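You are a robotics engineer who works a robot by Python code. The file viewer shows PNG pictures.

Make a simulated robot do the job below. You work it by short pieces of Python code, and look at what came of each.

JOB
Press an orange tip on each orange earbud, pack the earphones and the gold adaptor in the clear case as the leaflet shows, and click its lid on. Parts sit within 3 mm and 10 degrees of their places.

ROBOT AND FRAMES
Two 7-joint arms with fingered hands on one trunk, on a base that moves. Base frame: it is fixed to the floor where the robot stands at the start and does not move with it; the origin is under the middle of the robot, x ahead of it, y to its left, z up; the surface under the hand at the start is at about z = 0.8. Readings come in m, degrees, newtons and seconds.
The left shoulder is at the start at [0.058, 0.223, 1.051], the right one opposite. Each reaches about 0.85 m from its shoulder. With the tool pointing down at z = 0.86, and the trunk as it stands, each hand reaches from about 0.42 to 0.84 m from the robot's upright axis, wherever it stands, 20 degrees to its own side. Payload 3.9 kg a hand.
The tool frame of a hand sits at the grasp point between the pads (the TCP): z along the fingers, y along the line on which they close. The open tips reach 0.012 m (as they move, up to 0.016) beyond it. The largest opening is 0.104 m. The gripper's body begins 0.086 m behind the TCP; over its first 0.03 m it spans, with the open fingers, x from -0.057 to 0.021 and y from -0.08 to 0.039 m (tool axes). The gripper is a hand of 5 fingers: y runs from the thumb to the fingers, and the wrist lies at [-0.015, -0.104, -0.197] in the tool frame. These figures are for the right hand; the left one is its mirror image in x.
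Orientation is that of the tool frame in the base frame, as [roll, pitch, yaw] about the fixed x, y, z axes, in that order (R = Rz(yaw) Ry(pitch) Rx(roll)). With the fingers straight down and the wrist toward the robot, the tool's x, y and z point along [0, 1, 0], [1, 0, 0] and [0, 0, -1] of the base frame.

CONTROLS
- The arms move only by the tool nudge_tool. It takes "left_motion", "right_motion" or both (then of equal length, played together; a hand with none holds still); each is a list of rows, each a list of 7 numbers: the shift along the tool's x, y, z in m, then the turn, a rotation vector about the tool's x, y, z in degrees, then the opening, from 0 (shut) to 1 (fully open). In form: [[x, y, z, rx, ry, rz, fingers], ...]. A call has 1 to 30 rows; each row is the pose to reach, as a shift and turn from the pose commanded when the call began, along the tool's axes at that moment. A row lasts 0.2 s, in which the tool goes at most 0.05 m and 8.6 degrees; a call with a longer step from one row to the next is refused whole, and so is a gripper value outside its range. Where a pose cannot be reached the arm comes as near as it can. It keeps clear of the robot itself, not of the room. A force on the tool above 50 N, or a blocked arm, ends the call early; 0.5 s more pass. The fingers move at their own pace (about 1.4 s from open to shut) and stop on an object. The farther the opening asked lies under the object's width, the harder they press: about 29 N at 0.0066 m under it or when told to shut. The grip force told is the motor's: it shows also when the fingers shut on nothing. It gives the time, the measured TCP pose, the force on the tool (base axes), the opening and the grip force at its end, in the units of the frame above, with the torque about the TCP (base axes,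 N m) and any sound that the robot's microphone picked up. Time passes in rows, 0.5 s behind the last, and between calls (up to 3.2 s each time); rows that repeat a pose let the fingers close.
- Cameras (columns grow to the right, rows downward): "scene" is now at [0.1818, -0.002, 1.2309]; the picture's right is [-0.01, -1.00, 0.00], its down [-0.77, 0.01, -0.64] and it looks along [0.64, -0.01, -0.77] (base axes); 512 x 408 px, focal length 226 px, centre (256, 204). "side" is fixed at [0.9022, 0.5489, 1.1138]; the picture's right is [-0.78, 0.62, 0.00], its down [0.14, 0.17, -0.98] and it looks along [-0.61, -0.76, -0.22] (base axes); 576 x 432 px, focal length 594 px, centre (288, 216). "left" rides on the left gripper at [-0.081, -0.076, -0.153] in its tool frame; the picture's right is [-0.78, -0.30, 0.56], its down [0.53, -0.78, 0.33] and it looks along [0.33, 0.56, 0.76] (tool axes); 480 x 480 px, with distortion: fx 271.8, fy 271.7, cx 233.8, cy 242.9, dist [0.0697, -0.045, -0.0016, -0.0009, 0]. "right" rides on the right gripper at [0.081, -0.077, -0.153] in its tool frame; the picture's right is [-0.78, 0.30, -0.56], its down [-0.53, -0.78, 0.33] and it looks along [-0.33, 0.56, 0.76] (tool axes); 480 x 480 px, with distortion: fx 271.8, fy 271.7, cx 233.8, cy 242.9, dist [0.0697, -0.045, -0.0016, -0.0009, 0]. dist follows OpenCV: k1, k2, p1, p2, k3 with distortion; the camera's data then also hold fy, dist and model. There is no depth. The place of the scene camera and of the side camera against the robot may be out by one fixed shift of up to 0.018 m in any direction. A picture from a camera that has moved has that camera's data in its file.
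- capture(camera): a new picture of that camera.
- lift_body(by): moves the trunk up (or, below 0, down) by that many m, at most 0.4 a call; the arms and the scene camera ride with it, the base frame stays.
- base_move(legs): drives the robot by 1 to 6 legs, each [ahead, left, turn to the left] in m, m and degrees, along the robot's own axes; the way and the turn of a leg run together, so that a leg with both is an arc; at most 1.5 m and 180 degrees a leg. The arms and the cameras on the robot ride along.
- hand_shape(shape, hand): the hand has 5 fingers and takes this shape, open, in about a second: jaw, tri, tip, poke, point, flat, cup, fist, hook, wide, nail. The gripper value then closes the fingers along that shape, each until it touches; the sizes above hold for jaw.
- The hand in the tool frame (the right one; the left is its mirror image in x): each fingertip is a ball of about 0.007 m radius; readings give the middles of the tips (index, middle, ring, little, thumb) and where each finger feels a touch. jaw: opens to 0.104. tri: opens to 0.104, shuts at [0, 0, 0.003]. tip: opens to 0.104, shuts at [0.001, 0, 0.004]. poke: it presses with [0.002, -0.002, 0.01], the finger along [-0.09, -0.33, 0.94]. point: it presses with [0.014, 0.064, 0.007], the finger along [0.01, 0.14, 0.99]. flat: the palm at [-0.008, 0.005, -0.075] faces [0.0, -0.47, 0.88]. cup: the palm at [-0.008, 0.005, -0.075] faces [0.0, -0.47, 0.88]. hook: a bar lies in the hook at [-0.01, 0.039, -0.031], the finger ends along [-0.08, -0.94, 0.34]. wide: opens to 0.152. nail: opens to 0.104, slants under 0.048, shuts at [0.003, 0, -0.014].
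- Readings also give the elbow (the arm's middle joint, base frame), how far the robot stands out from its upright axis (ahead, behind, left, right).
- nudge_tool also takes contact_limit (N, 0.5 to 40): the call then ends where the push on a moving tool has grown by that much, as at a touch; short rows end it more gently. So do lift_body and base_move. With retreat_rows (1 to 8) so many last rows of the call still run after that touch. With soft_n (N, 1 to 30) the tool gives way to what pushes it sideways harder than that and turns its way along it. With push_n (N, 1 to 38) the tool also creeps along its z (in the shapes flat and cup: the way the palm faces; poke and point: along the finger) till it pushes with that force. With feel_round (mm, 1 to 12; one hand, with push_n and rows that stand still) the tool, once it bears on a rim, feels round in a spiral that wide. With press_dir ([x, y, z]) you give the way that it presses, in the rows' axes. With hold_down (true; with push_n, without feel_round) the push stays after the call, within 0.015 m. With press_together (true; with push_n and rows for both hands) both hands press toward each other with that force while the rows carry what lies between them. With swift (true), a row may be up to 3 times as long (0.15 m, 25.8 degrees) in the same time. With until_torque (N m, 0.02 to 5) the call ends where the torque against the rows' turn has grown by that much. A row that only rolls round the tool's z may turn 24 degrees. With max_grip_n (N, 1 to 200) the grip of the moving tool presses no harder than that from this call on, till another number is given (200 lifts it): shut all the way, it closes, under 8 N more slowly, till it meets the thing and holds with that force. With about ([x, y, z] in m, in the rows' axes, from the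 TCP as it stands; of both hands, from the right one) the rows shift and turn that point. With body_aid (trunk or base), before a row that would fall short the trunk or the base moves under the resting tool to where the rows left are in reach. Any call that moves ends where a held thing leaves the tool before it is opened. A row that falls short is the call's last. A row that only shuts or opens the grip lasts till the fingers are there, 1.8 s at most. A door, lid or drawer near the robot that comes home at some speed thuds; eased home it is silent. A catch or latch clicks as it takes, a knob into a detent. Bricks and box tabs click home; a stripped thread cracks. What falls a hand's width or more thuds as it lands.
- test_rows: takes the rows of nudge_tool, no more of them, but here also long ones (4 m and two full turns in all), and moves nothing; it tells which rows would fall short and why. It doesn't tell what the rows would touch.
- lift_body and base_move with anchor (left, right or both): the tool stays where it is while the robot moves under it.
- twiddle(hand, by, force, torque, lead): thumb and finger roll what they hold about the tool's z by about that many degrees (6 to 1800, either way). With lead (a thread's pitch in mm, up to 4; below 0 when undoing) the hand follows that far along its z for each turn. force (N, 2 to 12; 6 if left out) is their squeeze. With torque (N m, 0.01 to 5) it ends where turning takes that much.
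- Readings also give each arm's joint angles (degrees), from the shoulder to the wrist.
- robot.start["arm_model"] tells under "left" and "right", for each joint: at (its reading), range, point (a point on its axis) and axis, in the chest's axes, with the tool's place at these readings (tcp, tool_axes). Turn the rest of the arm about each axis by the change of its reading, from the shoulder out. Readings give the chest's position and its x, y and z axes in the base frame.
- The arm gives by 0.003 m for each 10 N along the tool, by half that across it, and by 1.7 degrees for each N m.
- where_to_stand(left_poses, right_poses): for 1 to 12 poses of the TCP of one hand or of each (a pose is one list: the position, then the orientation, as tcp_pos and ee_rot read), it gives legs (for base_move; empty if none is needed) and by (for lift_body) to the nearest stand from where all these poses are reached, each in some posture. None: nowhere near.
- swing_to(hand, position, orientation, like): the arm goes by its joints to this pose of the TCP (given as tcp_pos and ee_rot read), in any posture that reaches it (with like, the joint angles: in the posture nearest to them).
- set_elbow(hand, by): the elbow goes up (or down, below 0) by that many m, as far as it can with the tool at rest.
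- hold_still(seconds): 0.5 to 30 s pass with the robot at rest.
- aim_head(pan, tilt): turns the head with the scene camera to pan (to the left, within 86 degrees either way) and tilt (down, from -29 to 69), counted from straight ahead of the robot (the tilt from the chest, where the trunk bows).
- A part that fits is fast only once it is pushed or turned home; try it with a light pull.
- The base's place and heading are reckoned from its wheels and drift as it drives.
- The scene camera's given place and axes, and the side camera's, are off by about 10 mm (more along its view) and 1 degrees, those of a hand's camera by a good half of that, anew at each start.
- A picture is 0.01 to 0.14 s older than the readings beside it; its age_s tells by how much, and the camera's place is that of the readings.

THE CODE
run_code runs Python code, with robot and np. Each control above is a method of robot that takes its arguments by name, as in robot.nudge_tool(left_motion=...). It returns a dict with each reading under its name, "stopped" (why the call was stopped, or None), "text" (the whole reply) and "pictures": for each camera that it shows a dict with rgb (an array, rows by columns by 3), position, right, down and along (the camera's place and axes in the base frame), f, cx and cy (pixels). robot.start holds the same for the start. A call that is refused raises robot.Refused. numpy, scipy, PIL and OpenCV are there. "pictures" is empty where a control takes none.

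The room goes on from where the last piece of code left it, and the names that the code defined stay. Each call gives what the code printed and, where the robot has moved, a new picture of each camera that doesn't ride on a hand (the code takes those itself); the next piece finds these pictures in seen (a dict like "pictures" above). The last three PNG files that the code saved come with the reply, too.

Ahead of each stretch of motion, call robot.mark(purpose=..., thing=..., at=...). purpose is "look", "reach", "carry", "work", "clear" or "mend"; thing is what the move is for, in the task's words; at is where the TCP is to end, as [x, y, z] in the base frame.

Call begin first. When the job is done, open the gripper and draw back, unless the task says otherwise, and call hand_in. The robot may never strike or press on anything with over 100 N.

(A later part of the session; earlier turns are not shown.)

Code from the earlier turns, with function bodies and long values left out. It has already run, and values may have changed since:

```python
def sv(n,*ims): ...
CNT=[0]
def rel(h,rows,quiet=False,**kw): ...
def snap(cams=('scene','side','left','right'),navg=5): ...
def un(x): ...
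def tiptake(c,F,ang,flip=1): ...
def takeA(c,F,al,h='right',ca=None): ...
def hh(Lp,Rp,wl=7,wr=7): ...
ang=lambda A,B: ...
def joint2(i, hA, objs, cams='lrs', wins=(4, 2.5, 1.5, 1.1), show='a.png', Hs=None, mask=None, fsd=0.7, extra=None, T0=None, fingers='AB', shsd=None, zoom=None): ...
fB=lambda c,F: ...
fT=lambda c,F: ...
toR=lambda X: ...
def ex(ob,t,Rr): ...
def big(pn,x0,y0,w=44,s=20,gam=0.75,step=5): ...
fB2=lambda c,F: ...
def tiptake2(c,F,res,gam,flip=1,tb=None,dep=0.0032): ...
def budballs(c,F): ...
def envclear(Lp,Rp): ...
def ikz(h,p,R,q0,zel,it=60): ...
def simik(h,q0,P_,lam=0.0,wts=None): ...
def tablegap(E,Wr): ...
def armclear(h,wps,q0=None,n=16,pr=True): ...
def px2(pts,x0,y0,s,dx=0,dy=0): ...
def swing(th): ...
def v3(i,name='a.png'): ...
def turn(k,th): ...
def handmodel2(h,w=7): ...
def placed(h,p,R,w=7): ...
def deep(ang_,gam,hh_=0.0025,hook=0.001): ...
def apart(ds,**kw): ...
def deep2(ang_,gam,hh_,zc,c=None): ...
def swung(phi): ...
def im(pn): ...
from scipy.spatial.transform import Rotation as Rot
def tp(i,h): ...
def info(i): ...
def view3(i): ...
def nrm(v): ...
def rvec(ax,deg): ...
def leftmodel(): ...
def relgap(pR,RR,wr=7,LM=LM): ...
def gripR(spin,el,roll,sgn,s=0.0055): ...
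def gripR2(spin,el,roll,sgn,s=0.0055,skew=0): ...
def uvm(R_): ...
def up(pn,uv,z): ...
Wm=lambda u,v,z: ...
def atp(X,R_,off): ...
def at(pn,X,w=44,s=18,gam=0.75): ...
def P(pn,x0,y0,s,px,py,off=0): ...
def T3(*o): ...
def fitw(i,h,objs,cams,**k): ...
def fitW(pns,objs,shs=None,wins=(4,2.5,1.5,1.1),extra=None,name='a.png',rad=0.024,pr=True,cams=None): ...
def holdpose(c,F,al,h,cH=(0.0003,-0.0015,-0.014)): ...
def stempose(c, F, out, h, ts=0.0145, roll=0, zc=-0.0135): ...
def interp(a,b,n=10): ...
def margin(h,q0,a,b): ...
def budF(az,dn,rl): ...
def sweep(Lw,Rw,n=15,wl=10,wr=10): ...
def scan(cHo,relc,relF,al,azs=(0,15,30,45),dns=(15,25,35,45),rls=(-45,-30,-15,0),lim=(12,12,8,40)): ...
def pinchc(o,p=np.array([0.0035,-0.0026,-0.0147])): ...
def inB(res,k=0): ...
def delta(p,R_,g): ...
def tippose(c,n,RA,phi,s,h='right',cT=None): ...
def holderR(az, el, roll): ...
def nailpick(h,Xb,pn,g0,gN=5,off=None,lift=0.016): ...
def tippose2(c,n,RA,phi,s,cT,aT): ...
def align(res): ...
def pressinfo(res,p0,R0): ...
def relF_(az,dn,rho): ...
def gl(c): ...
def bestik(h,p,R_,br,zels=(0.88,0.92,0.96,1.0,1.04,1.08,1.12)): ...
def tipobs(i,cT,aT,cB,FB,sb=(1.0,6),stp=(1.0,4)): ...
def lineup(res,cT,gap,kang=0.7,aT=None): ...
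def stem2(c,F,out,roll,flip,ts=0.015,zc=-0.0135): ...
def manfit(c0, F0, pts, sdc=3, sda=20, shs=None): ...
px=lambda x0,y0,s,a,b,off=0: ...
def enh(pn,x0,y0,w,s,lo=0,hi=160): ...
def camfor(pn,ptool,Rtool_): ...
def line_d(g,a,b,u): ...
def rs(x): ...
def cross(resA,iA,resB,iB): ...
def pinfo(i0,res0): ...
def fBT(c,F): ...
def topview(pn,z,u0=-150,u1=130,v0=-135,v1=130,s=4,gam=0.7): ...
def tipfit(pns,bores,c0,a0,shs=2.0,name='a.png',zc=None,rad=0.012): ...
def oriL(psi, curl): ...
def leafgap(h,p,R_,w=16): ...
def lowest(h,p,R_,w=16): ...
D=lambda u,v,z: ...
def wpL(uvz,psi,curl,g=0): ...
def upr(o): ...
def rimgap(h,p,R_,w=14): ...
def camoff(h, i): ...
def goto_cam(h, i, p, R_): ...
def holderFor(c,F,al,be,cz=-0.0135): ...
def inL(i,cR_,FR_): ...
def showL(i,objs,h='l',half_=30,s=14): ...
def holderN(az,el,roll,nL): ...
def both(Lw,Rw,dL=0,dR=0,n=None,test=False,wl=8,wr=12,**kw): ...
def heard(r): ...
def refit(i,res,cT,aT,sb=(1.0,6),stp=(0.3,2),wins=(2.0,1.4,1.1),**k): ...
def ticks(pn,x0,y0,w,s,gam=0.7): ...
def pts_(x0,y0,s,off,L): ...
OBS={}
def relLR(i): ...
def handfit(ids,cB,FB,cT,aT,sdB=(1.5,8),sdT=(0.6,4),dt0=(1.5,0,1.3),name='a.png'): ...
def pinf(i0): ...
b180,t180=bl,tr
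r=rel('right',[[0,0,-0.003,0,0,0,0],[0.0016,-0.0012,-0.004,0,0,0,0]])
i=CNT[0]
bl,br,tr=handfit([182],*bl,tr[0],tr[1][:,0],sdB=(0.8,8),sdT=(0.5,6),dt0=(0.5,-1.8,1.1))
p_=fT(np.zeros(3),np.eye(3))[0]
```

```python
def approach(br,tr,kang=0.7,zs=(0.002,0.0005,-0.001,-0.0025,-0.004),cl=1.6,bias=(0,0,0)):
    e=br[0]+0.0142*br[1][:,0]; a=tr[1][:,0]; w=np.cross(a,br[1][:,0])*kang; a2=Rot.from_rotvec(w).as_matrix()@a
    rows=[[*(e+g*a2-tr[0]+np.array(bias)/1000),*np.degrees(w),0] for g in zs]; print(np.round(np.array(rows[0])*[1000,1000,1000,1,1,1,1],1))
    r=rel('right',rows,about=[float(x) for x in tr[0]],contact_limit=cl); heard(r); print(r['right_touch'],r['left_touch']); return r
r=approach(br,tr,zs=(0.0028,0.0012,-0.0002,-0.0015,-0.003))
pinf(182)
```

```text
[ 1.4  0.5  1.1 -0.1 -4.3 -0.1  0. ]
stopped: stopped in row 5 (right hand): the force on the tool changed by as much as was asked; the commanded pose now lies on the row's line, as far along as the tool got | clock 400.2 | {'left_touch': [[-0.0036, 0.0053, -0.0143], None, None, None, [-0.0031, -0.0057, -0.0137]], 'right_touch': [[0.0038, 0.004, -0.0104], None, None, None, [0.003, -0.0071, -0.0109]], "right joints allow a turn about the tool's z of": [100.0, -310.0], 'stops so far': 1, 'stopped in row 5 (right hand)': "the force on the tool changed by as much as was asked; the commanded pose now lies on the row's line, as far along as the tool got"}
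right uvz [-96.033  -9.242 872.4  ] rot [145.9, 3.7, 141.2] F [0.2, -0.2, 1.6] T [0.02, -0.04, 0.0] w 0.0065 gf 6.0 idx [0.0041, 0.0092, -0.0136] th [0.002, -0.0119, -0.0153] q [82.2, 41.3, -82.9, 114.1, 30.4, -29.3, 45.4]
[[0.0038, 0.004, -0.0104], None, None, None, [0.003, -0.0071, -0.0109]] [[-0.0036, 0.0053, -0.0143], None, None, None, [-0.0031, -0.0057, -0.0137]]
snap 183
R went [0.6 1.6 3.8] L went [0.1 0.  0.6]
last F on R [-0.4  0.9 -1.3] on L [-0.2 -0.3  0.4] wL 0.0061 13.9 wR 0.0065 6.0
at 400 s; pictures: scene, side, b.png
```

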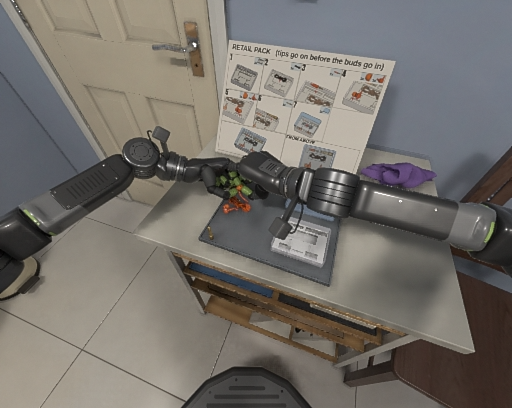

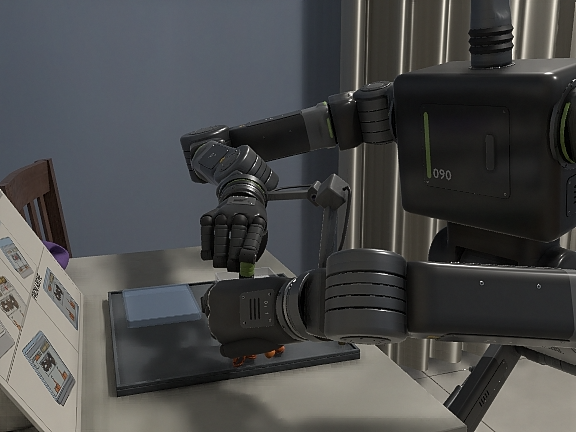

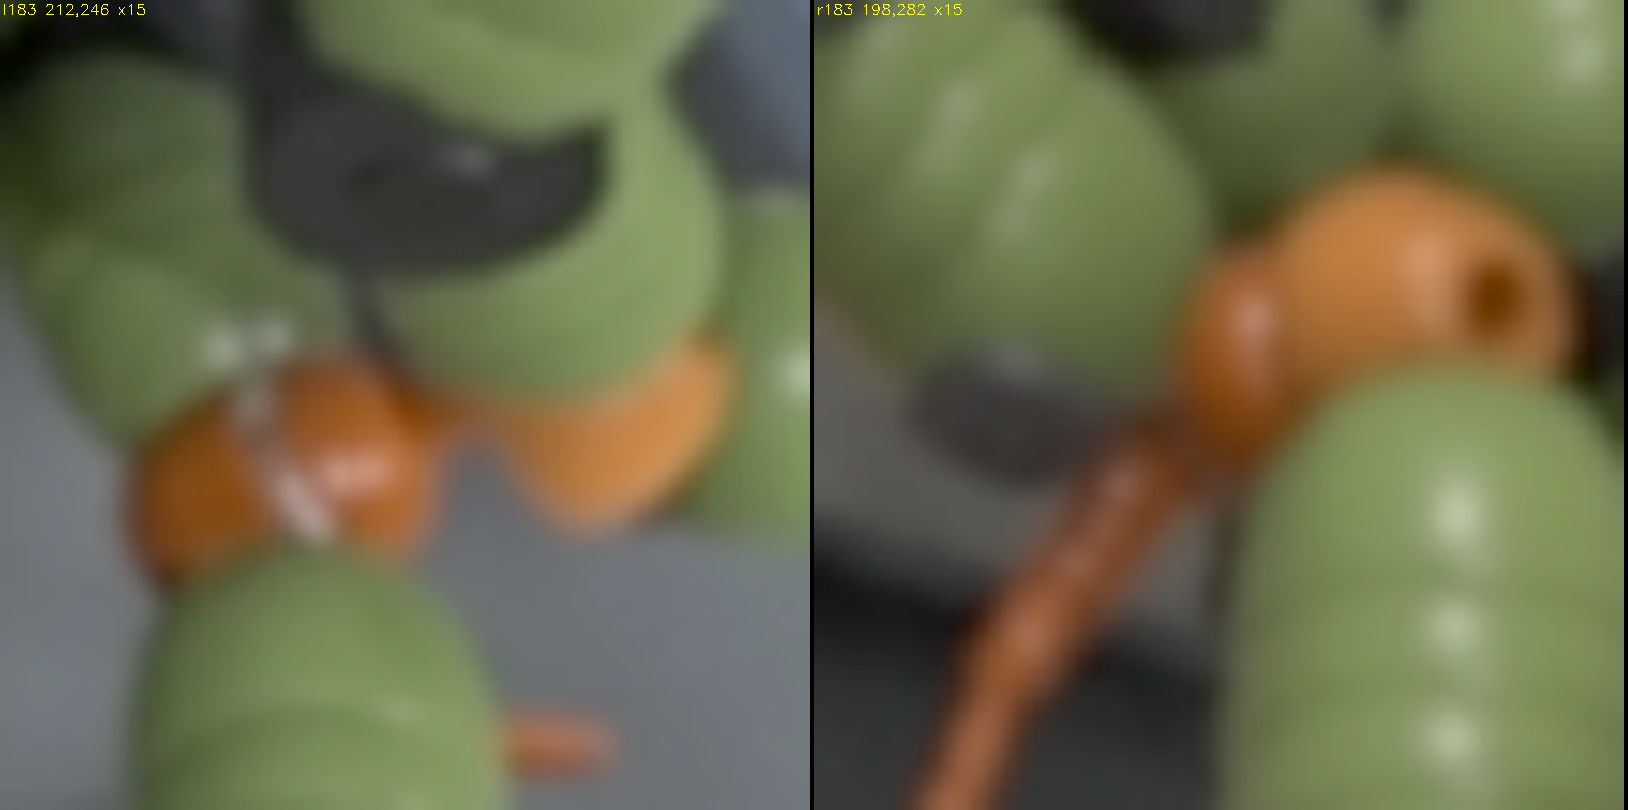

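```python
r=rel('right',[[0,0,-0.0022,0,0,0,0],[-0.0018,0.0006,-0.0028,0,0,0,0]]); heard(r); print(r['right_touch'],r['left_touch'],r['left_grip_width'])
snap(navg=12); i=CNT[0]
sv('b.png',ticks('l%d'%i,218,252,42,22),ticks('r%d'%i,204,286,46,20))
sv('a.png',ticks('l134',214,252,42,22),ticks('r134',204,286,46,20))
```

```text
stopped: None | clock 400.9 | {'left_touch': [[-0.0041, 0.0052, -0.0142], None, None, None, [-0.0046, -0.0057, -0.0145]], 'right_touch': [[0.0025, 0.0039, -0.0105], None, None, None, [0.0032, -0.0062, -0.0112]], "right joints allow a turn about the tool's z of": [100.0, -310.0], 'stops so far': 1}
right uvz [-95.077  -7.811 874.1  ] rot [145.9, 3.7, 141.2] F [-0.3, 0.6, -0.3] T [0.0, -0.01, -0.03] w 0.0064 gf 6.7 idx [0.0041, 0.0092, -0.0136] th [0.002, -0.0119, -0.0153] q [82.6, 41.6, -83.1, 114.0, 31.1, -29.0, 45.1]
[[0.0025, 0.0039, -0.0105], None, None, None, [0.0032, -0.0062, -0.0112]] [[-0.0041, 0.0052, -0.0142], None, None, None, [-0.0046, -0.0057, -0.0145]] 0.0061
snap 184
at 401 s; pictures: scene, side, b.png, a.png
```

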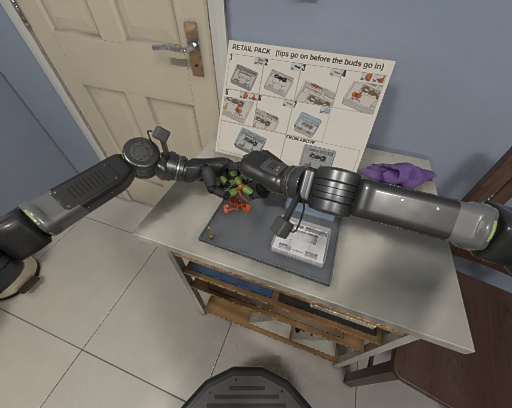

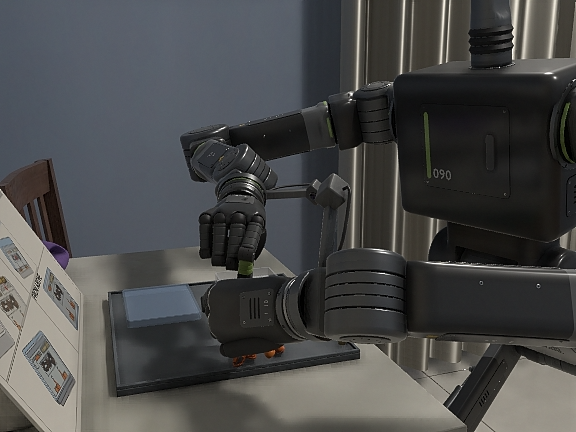

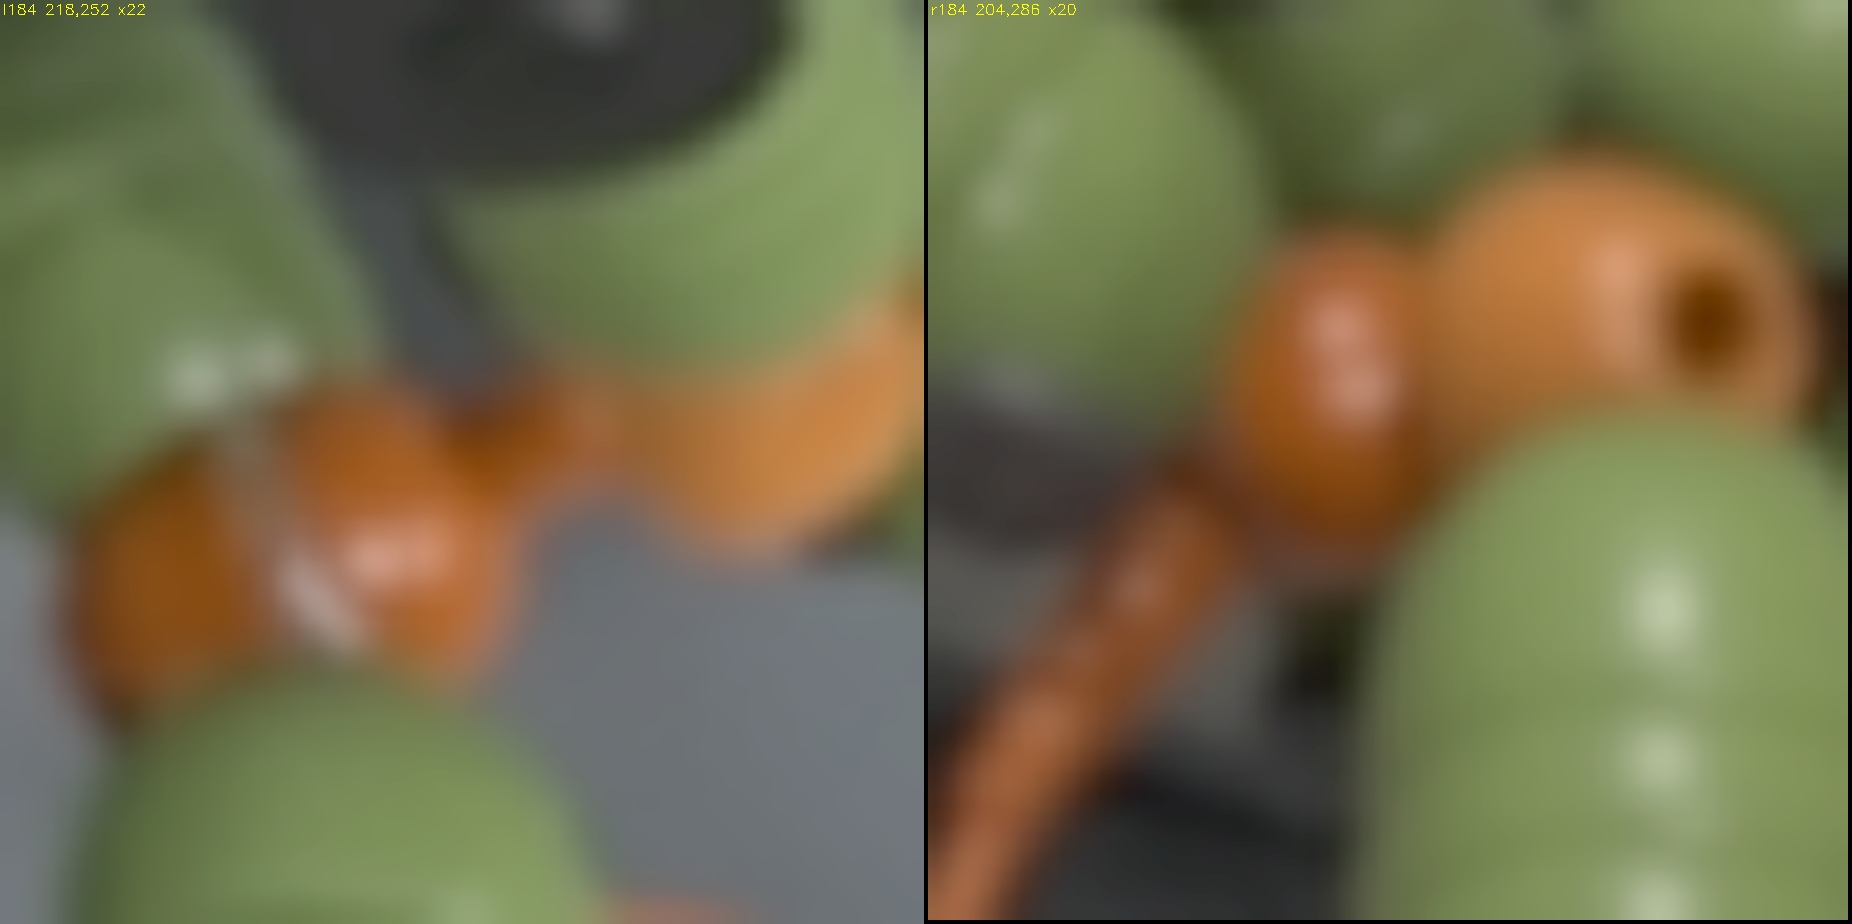

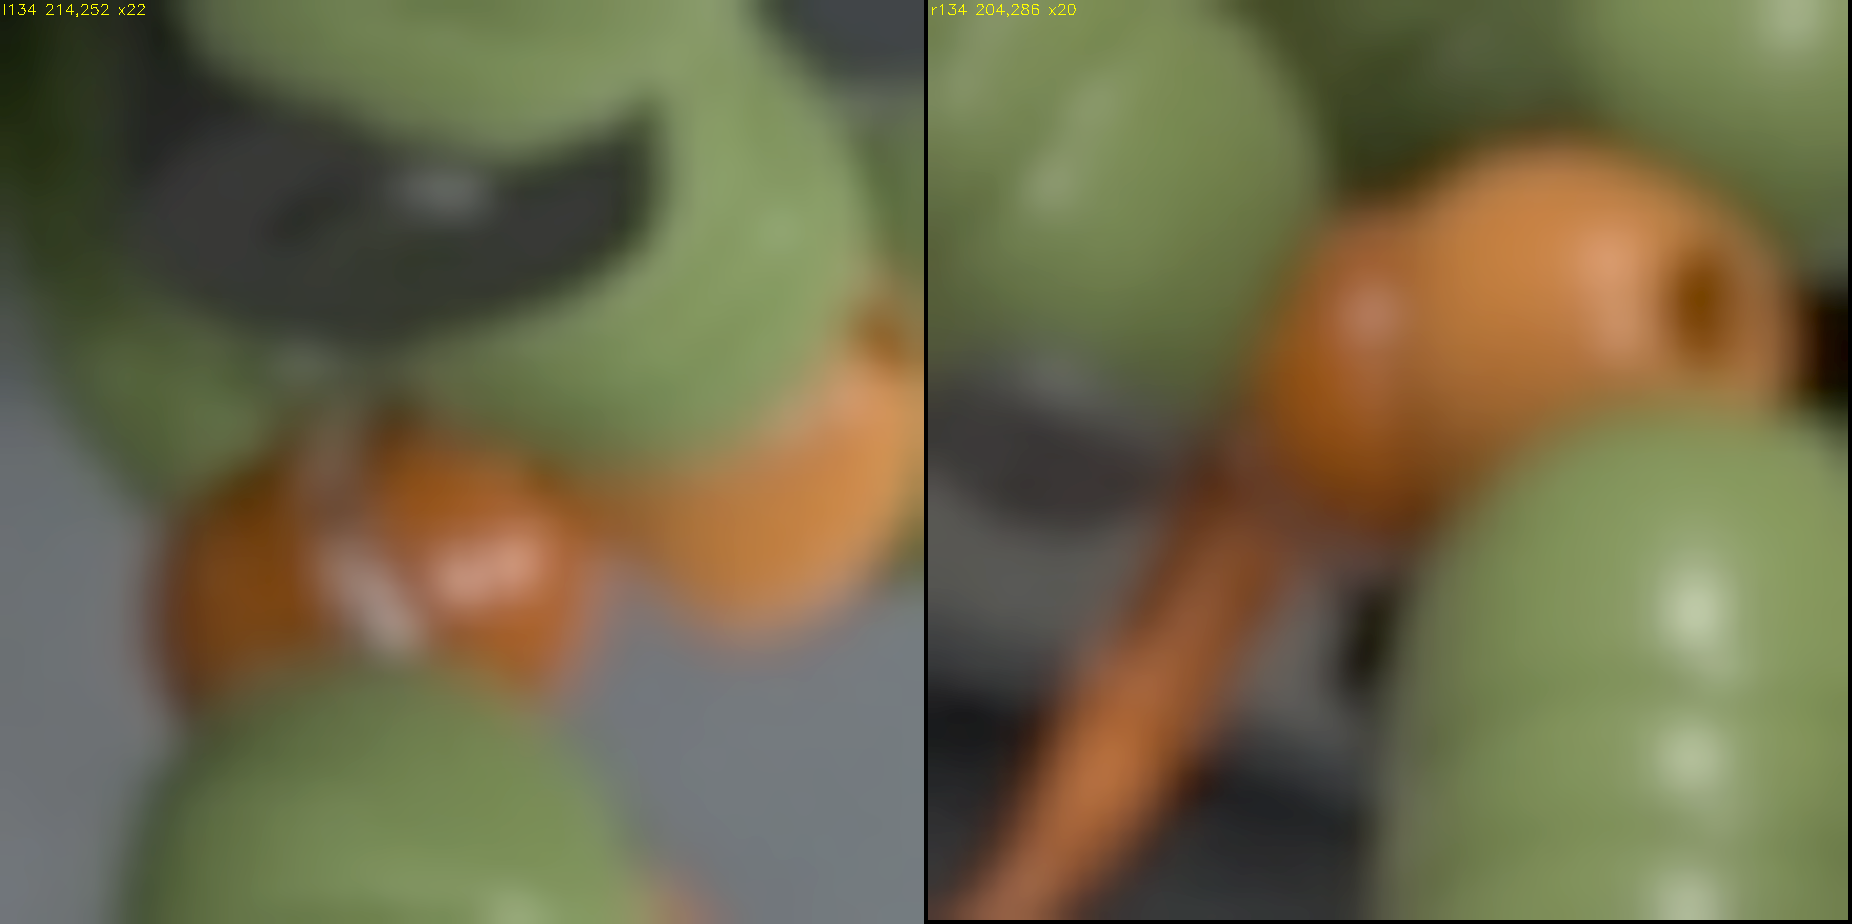

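```python
r=rel('right',[[0]*7]*6,push_n=3,max_grip_n=9); heard(r); print(r['right_touch'],r['left_touch'])
pinf(184)
```

```text
stopped: None | clock 402.5 | {'left_mean force': [1.27, 0.26, 0.19], 'left_touch': [[-0.0035, 0.0041, -0.0151], None, None, None, [-0.0039, -0.006, -0.0144]], 'right_mean force': [-1.1, -0.21, 1.45], 'right_touch': [[0.0025, 0.0035, -0.0087], None, None, None, [0.0023, -0.0065, -0.0096]], "right joints allow a turn about the tool's z of": [100.0, -300.0], 'stops so far': 1}
right uvz [-97.513  -7.022 871.6  ] rot [145.9, 3.7, 141.2] F [-1.8, -0.1, 1.2] T [-0.01, 0.02, 0.01] w 0.0051 gf 9.2 idx [0.0028, 0.0087, -0.0129] th [0.0018, -0.0121, -0.0144] q [82.3, 41.4, -83.1, 113.5, 30.8, -28.7, 45.0]
[[0.0025, 0.0035, -0.0087], None, None, None, [0.0023, -0.0065, -0.0096]] [[-0.0035, 0.0041, -0.0151], None, None, None, [-0.0039, -0.006, -0.0144]]
snap 185
R went [-0.8  0.3  3. ] L went [-0.5 -0.1 -0.2]
mean F on R [ 0.63  0.13 -1.71] on L [-0.84  0.9   0.45]
last F on R [ 1.3 -0.3 -1.7] on L [-1.7  1.4  0.3] wL 0.0061 14.4 wR 0.0051 9.2
at 403 s; pictures: scene, side, b.png
```

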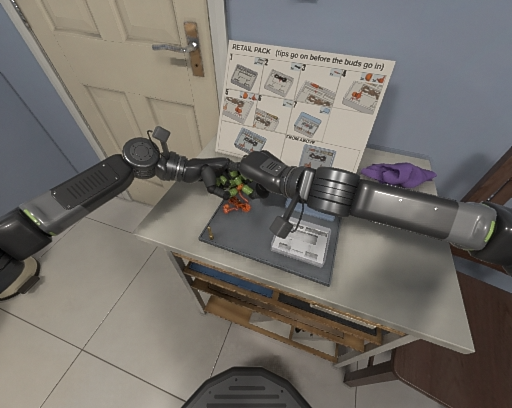

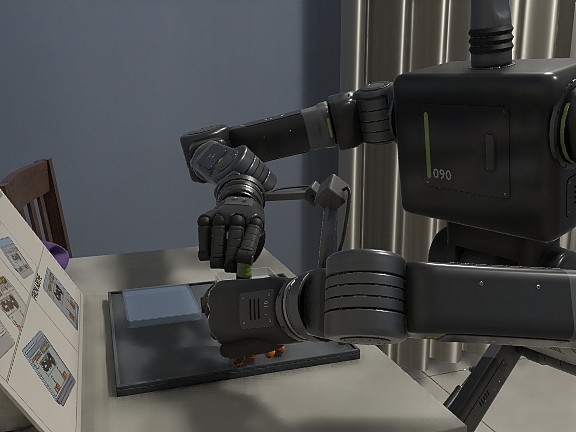

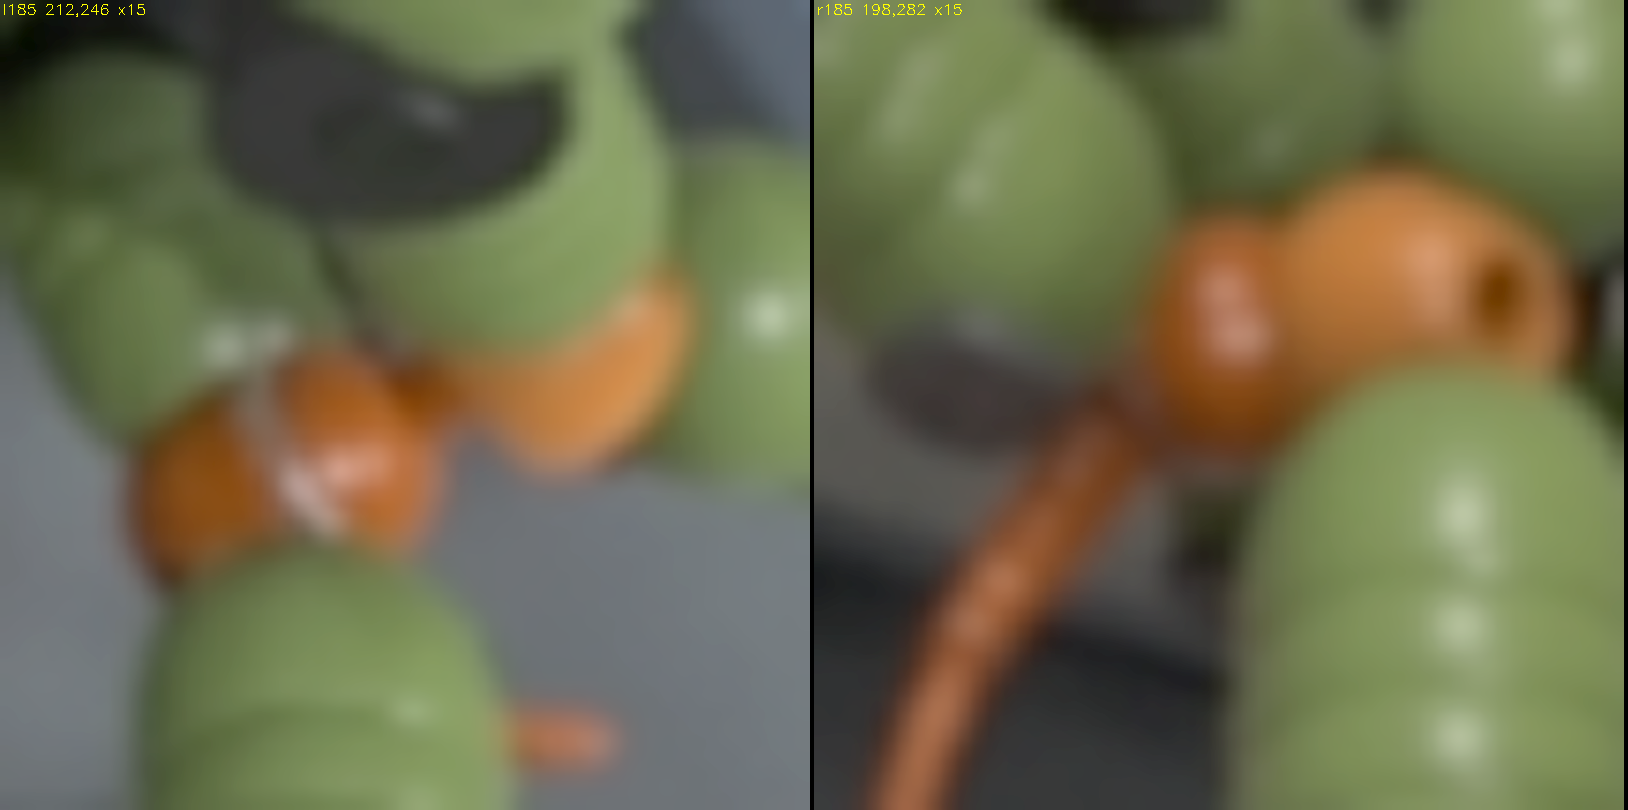

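```python
d=[0.0011,0,0]
r=rel('right',[d+[0,0,0,0]]*6,push_n=5,max_grip_n=11); heard(r); print(r['right_touch'],r['left_touch'])
pinf(184)
```

```text
stopped: None | clock 403.9 | {'left_mean force': [0.14, 2.06, 0.29], 'left_touch': [[-0.0036, 0.0057, -0.0151], None, None, None, [-0.0034, -0.0058, -0.014]], 'right_mean force': [-0.21, -2.33, 2.56], 'right_touch': [[0.0036, 0.0041, -0.0092], None, None, None, [0.0052, -0.007, -0.0107]], "right joints allow a turn about the tool's z of": [100.0, -230.0], 'stops so far': 1}
right uvz [-98.532  -6.872 869.1  ] rot [145.9, 3.7, 141.2] F [-0.5, -2.6, 3.2] T [0.0, 0.04, 0.0] w 0.0057 gf 10.7 idx [0.0056, 0.009, -0.0146] th [0.0018, -0.0121, -0.0144] q [81.9, 41.0, -82.9, 113.3, 30.4, -28.8, 45.1]
[[0.0036, 0.0041, -0.0092], None, None, None, [0.0052, -0.007, -0.0107]] [[-0.0036, 0.0057, -0.0151], None, None, None, [-0.0034, -0.0058, -0.014]]
snap 186
R went [0.9 1.4 5.7] L went [ 0.5 -0.5  2.1]
mean F on R [-1.45 -0.23 -3.14] on L [1.15 1.61 0.65]
last F on R [-1.4 -0.2 -3.9] on L [1.7 1.6 0.6] wL 0.0061 14.5 wR 0.0057 10.7
at 404 s; pictures: scene, side, b.png
```

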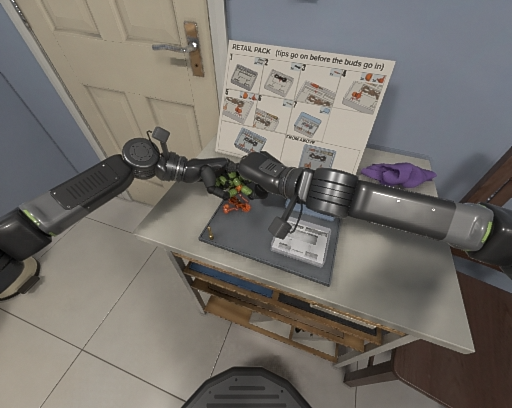

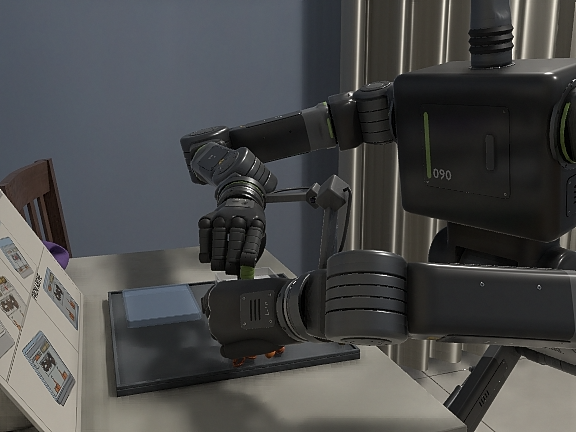

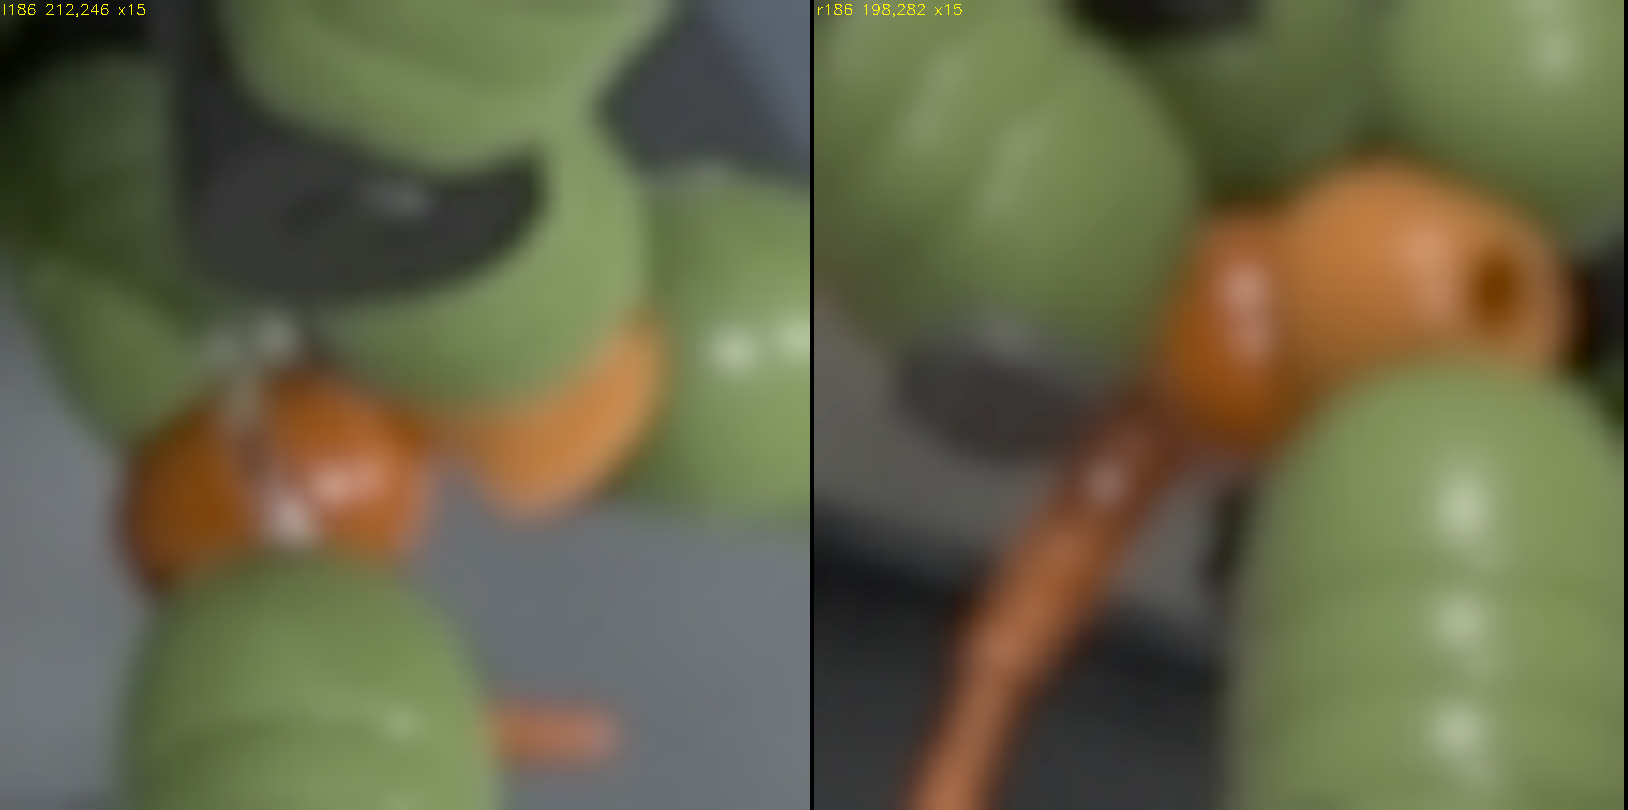

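```python
d=[-0.0005,0,0]
r=rel('right',[d+[0,0,0,0]]*9,push_n=12,max_grip_n=13); heard(r); print(r['right_touch'],r['left_touch'])
pinf(184)
print(r['text'][-600:])
```

```text
stopped: None | clock 405.9 | {'left_mean force': [3.42, 3.48, -0.45], 'left_touch': [[-0.0052, 0.0062, -0.0141], None, None, None, [-0.0019, -0.0049, -0.0147]], 'right_mean force': [-3.26, -3.52, 5.49], 'right_touch': [[0.0044, 0.0045, -0.0134], None, None, None, [0.0031, -0.007, -0.0109]], "right joints allow a turn about the tool's z of": [100.0, -210.0], 'heard': 'snap', 'stops so far': 1}
right uvz [-104.259   -5.295  861.1  ] rot [145.8, 3.6, 141.5] F [-4.4, -4.7, 7.0] T [-0.03, 0.04, 0.02] w 0.0056 gf 13.3 idx [0.0044, 0.0077, -0.0148] th [0.0018, -0.0121, -0.0144] q [80.7, 39.8, -82.8, 111.8, 29.3, -28.1, 45.0]
SOUND ['heard: snap']
[[0.0044, 0.0045, -0.0134], None, None, None, [0.0031, -0.007, -0.0109]] [[-0.0052, 0.0062, -0.0141], None, None, None, [-0.0019, -0.0049, -0.0147]]
snap 187
R went [ 1.9  2.3 16.2] L went [-0.3  0.5  3.8]
mean F on R [ 0.02 -0.86 -7.24] on L [-0.49  3.74  3.13]
last F on R [ 0.1 -1.4 -9.4] on L [-0.6  3.9  4.9] wL 0.0055 14.0 wR 0.0056 13.3
.005, -0.0718], [0.0018, -0.0121, -0.0144]]
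right_touch: [[0.0044, 0.0045, -0.0134], -, -, -, [0.0031, -0.007, -0.0109]]
right_joint angles: [80.7, 39.8, -82.8, 111.8, 29.3, -28.1, 45.0]
right_elbow: [0.3059, -0.4202, 0.9701]
right joints allow a turn about the tool's z of: [100.0, -210.0]
trunk travel left (down, up): [-0.177, 0.215]
robot x, y, heading: [-0.0, 0.0014, -0.2]
stands out: [0.617, 0.423, 0.476, 0.484]
chest position: [0.0192, -0.0011, 1.0585]
chest axes: [[0.986, 0.0, -0.1665], [0.0, 1.0, -0.0002], [0.1665, 0.0002, 0.986]]
head pan, tilt: [-0.6, 40.6]
heard: snap
stops so far: 1
at 406 s; pictures: scene, side, b.png
```

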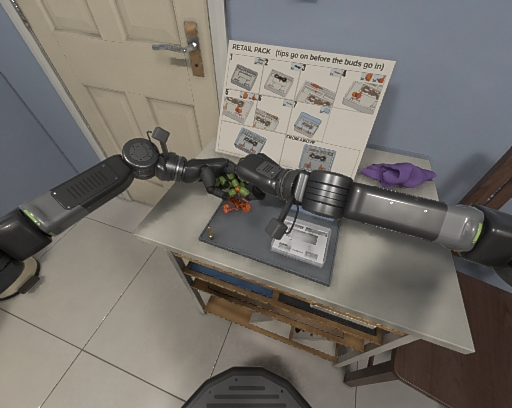

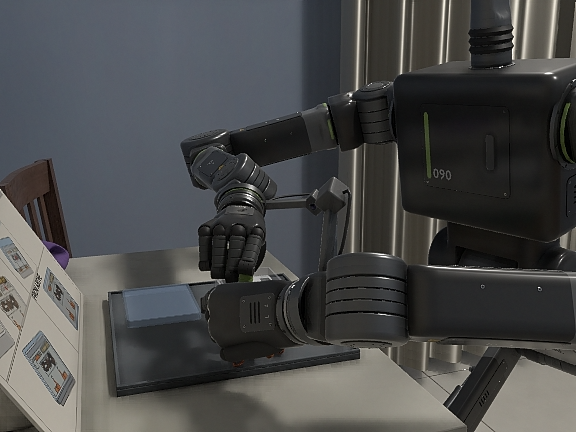

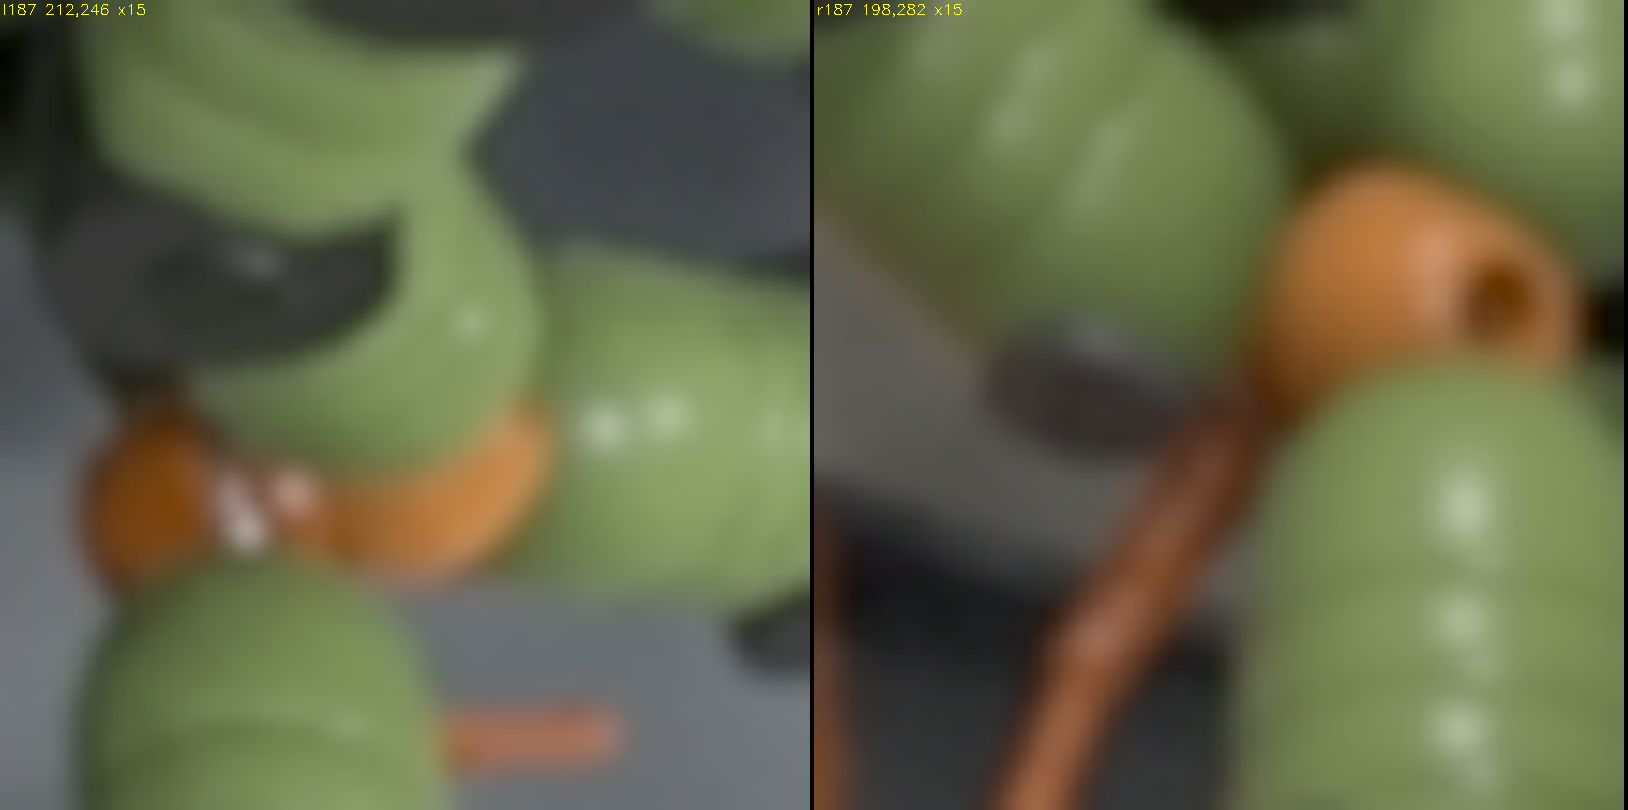

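```python
r=rel('right',[[0,0,z,0,0,0,0] for z in (-0.002,-0.004,-0.006,-0.007,-0.007,-0.007)],max_grip_n=10); heard(r); print(r['right_touch'],r['left_touch'])
pinf(184)
```

```text
stopped: None | clock 407.2 | {'left_mean force': [1.74, 2.6, -0.15], 'left_touch': [[-0.0046, 0.0057, -0.0151], None, None, None, [-0.003, -0.0061, -0.0152]], 'right_mean force': [-1.28, -2.81, 3.56], 'right_touch': [[0.0031, 0.0035, -0.0125], None, None, None, [0.0031, -0.0061, -0.0117]], "right joints allow a turn about the tool's z of": [140.0, -220.0], 'stops so far': 1}
right uvz [-101.893   -5.897  866.1  ] rot [145.9, 3.6, 141.4] F [-0.7, -2.4, 3.5] T [0.02, -0.01, 0.02] w 0.0049 gf 9.9 idx [0.0038, 0.0079, -0.0141] th [0.0025, -0.0125, -0.015] q [81.2, 40.3, -82.8, 112.5, 30.0, -28.5, 44.9]
[[0.0031, 0.0035, -0.0125], None, None, None, [0.0031, -0.0061, -0.0117]] [[-0.0046, 0.0057, -0.0151], None, None, None, [-0.003, -0.0061, -0.0152]]
snap 188
R went [ 0.4  1.5 11.5] L went [-1.1  0.6  2. ]
mean F on R [-0.97 -0.51 -4.58] on L [0.26 2.5  1.86]
last F on R [-1.2  0.  -4.1] on L [-0.   2.6  1.3] wL 0.0062 14.4 wR 0.0049 9.9
at 407 s; pictures: scene, side, b.png
```

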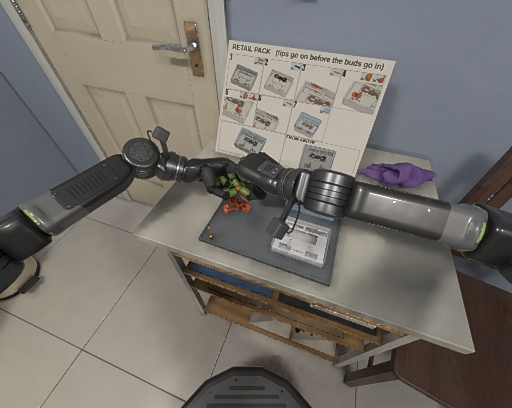

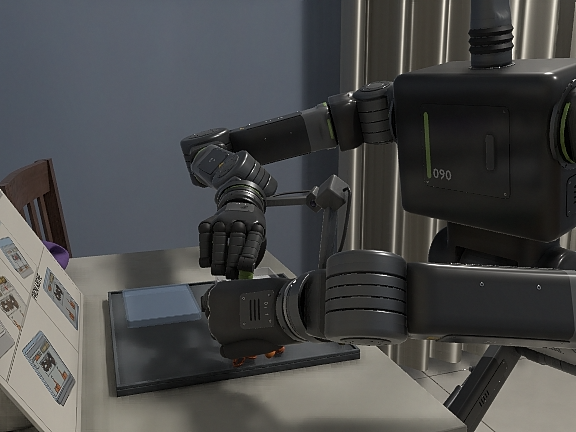

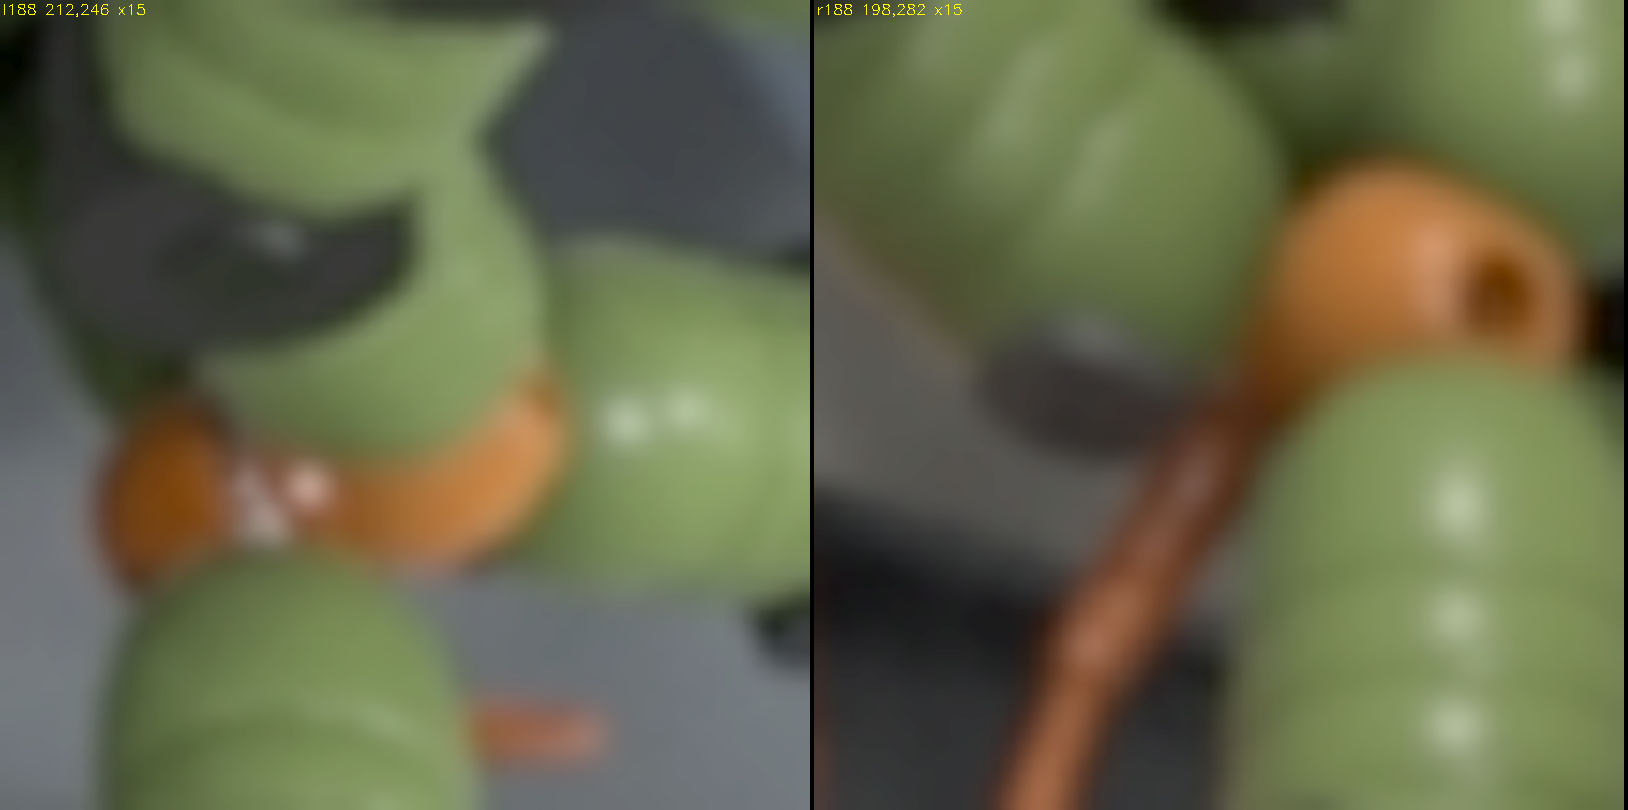

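```python
r=rel('right',[[-0.0003,0,z,0,0,0,0] for z in (-0.0025,-0.005,-0.007,-0.009,-0.009,-0.009,-0.009)]); heard(r); print(r['right_touch'],r['left_touch'])
pinf(184)
```

```text
stopped: None | clock 408.7 | {'left_mean force': [-0.64, -0.95, 2.52], 'left_touch': [[-0.0043, 0.0052, -0.0154], None, None, None, [-0.0032, -0.0066, -0.0149]], 'right_mean force': [0.74, 0.93, -2.61], 'right_touch': [[0.0027, 0.0037, -0.0094], None, None, None, [0.0025, -0.005, -0.0086]], "right joints allow a turn about the tool's z of": [100.0, -310.0], 'stops so far': 1}
right uvz [-97.534  -8.099 870.   ] rot [145.9, 3.6, 141.3] F [0.5, 0.6, -2.3] T [0.01, 0.0, -0.01] w 0.0036 gf 9.8 idx [0.004, 0.0083, -0.0128] th [0.0036, -0.0108, -0.0148] q [81.9, 41.1, -82.7, 113.5, 30.8, -29.0, 44.8]
[[0.0027, 0.0037, -0.0094], None, None, None, [0.0025, -0.005, -0.0086]] [[-0.0043, 0.0052, -0.0154], None, None, None, [-0.0032, -0.0066, -0.0149]]
snap 189
R went [0.4 0.9 3.8] L went [-0.7  0.2 -1.2]
mean F on R [ 0.17 -0.48  2.82] on L [-0.26  0.46 -2.72]
last F on R [ 0.1 -0.6  2.3] on L [ 0.4  0.4 -2. ] wL 0.0063 14.1 wR 0.0036 9.8
at 409 s; pictures: scene, side, b.png
```

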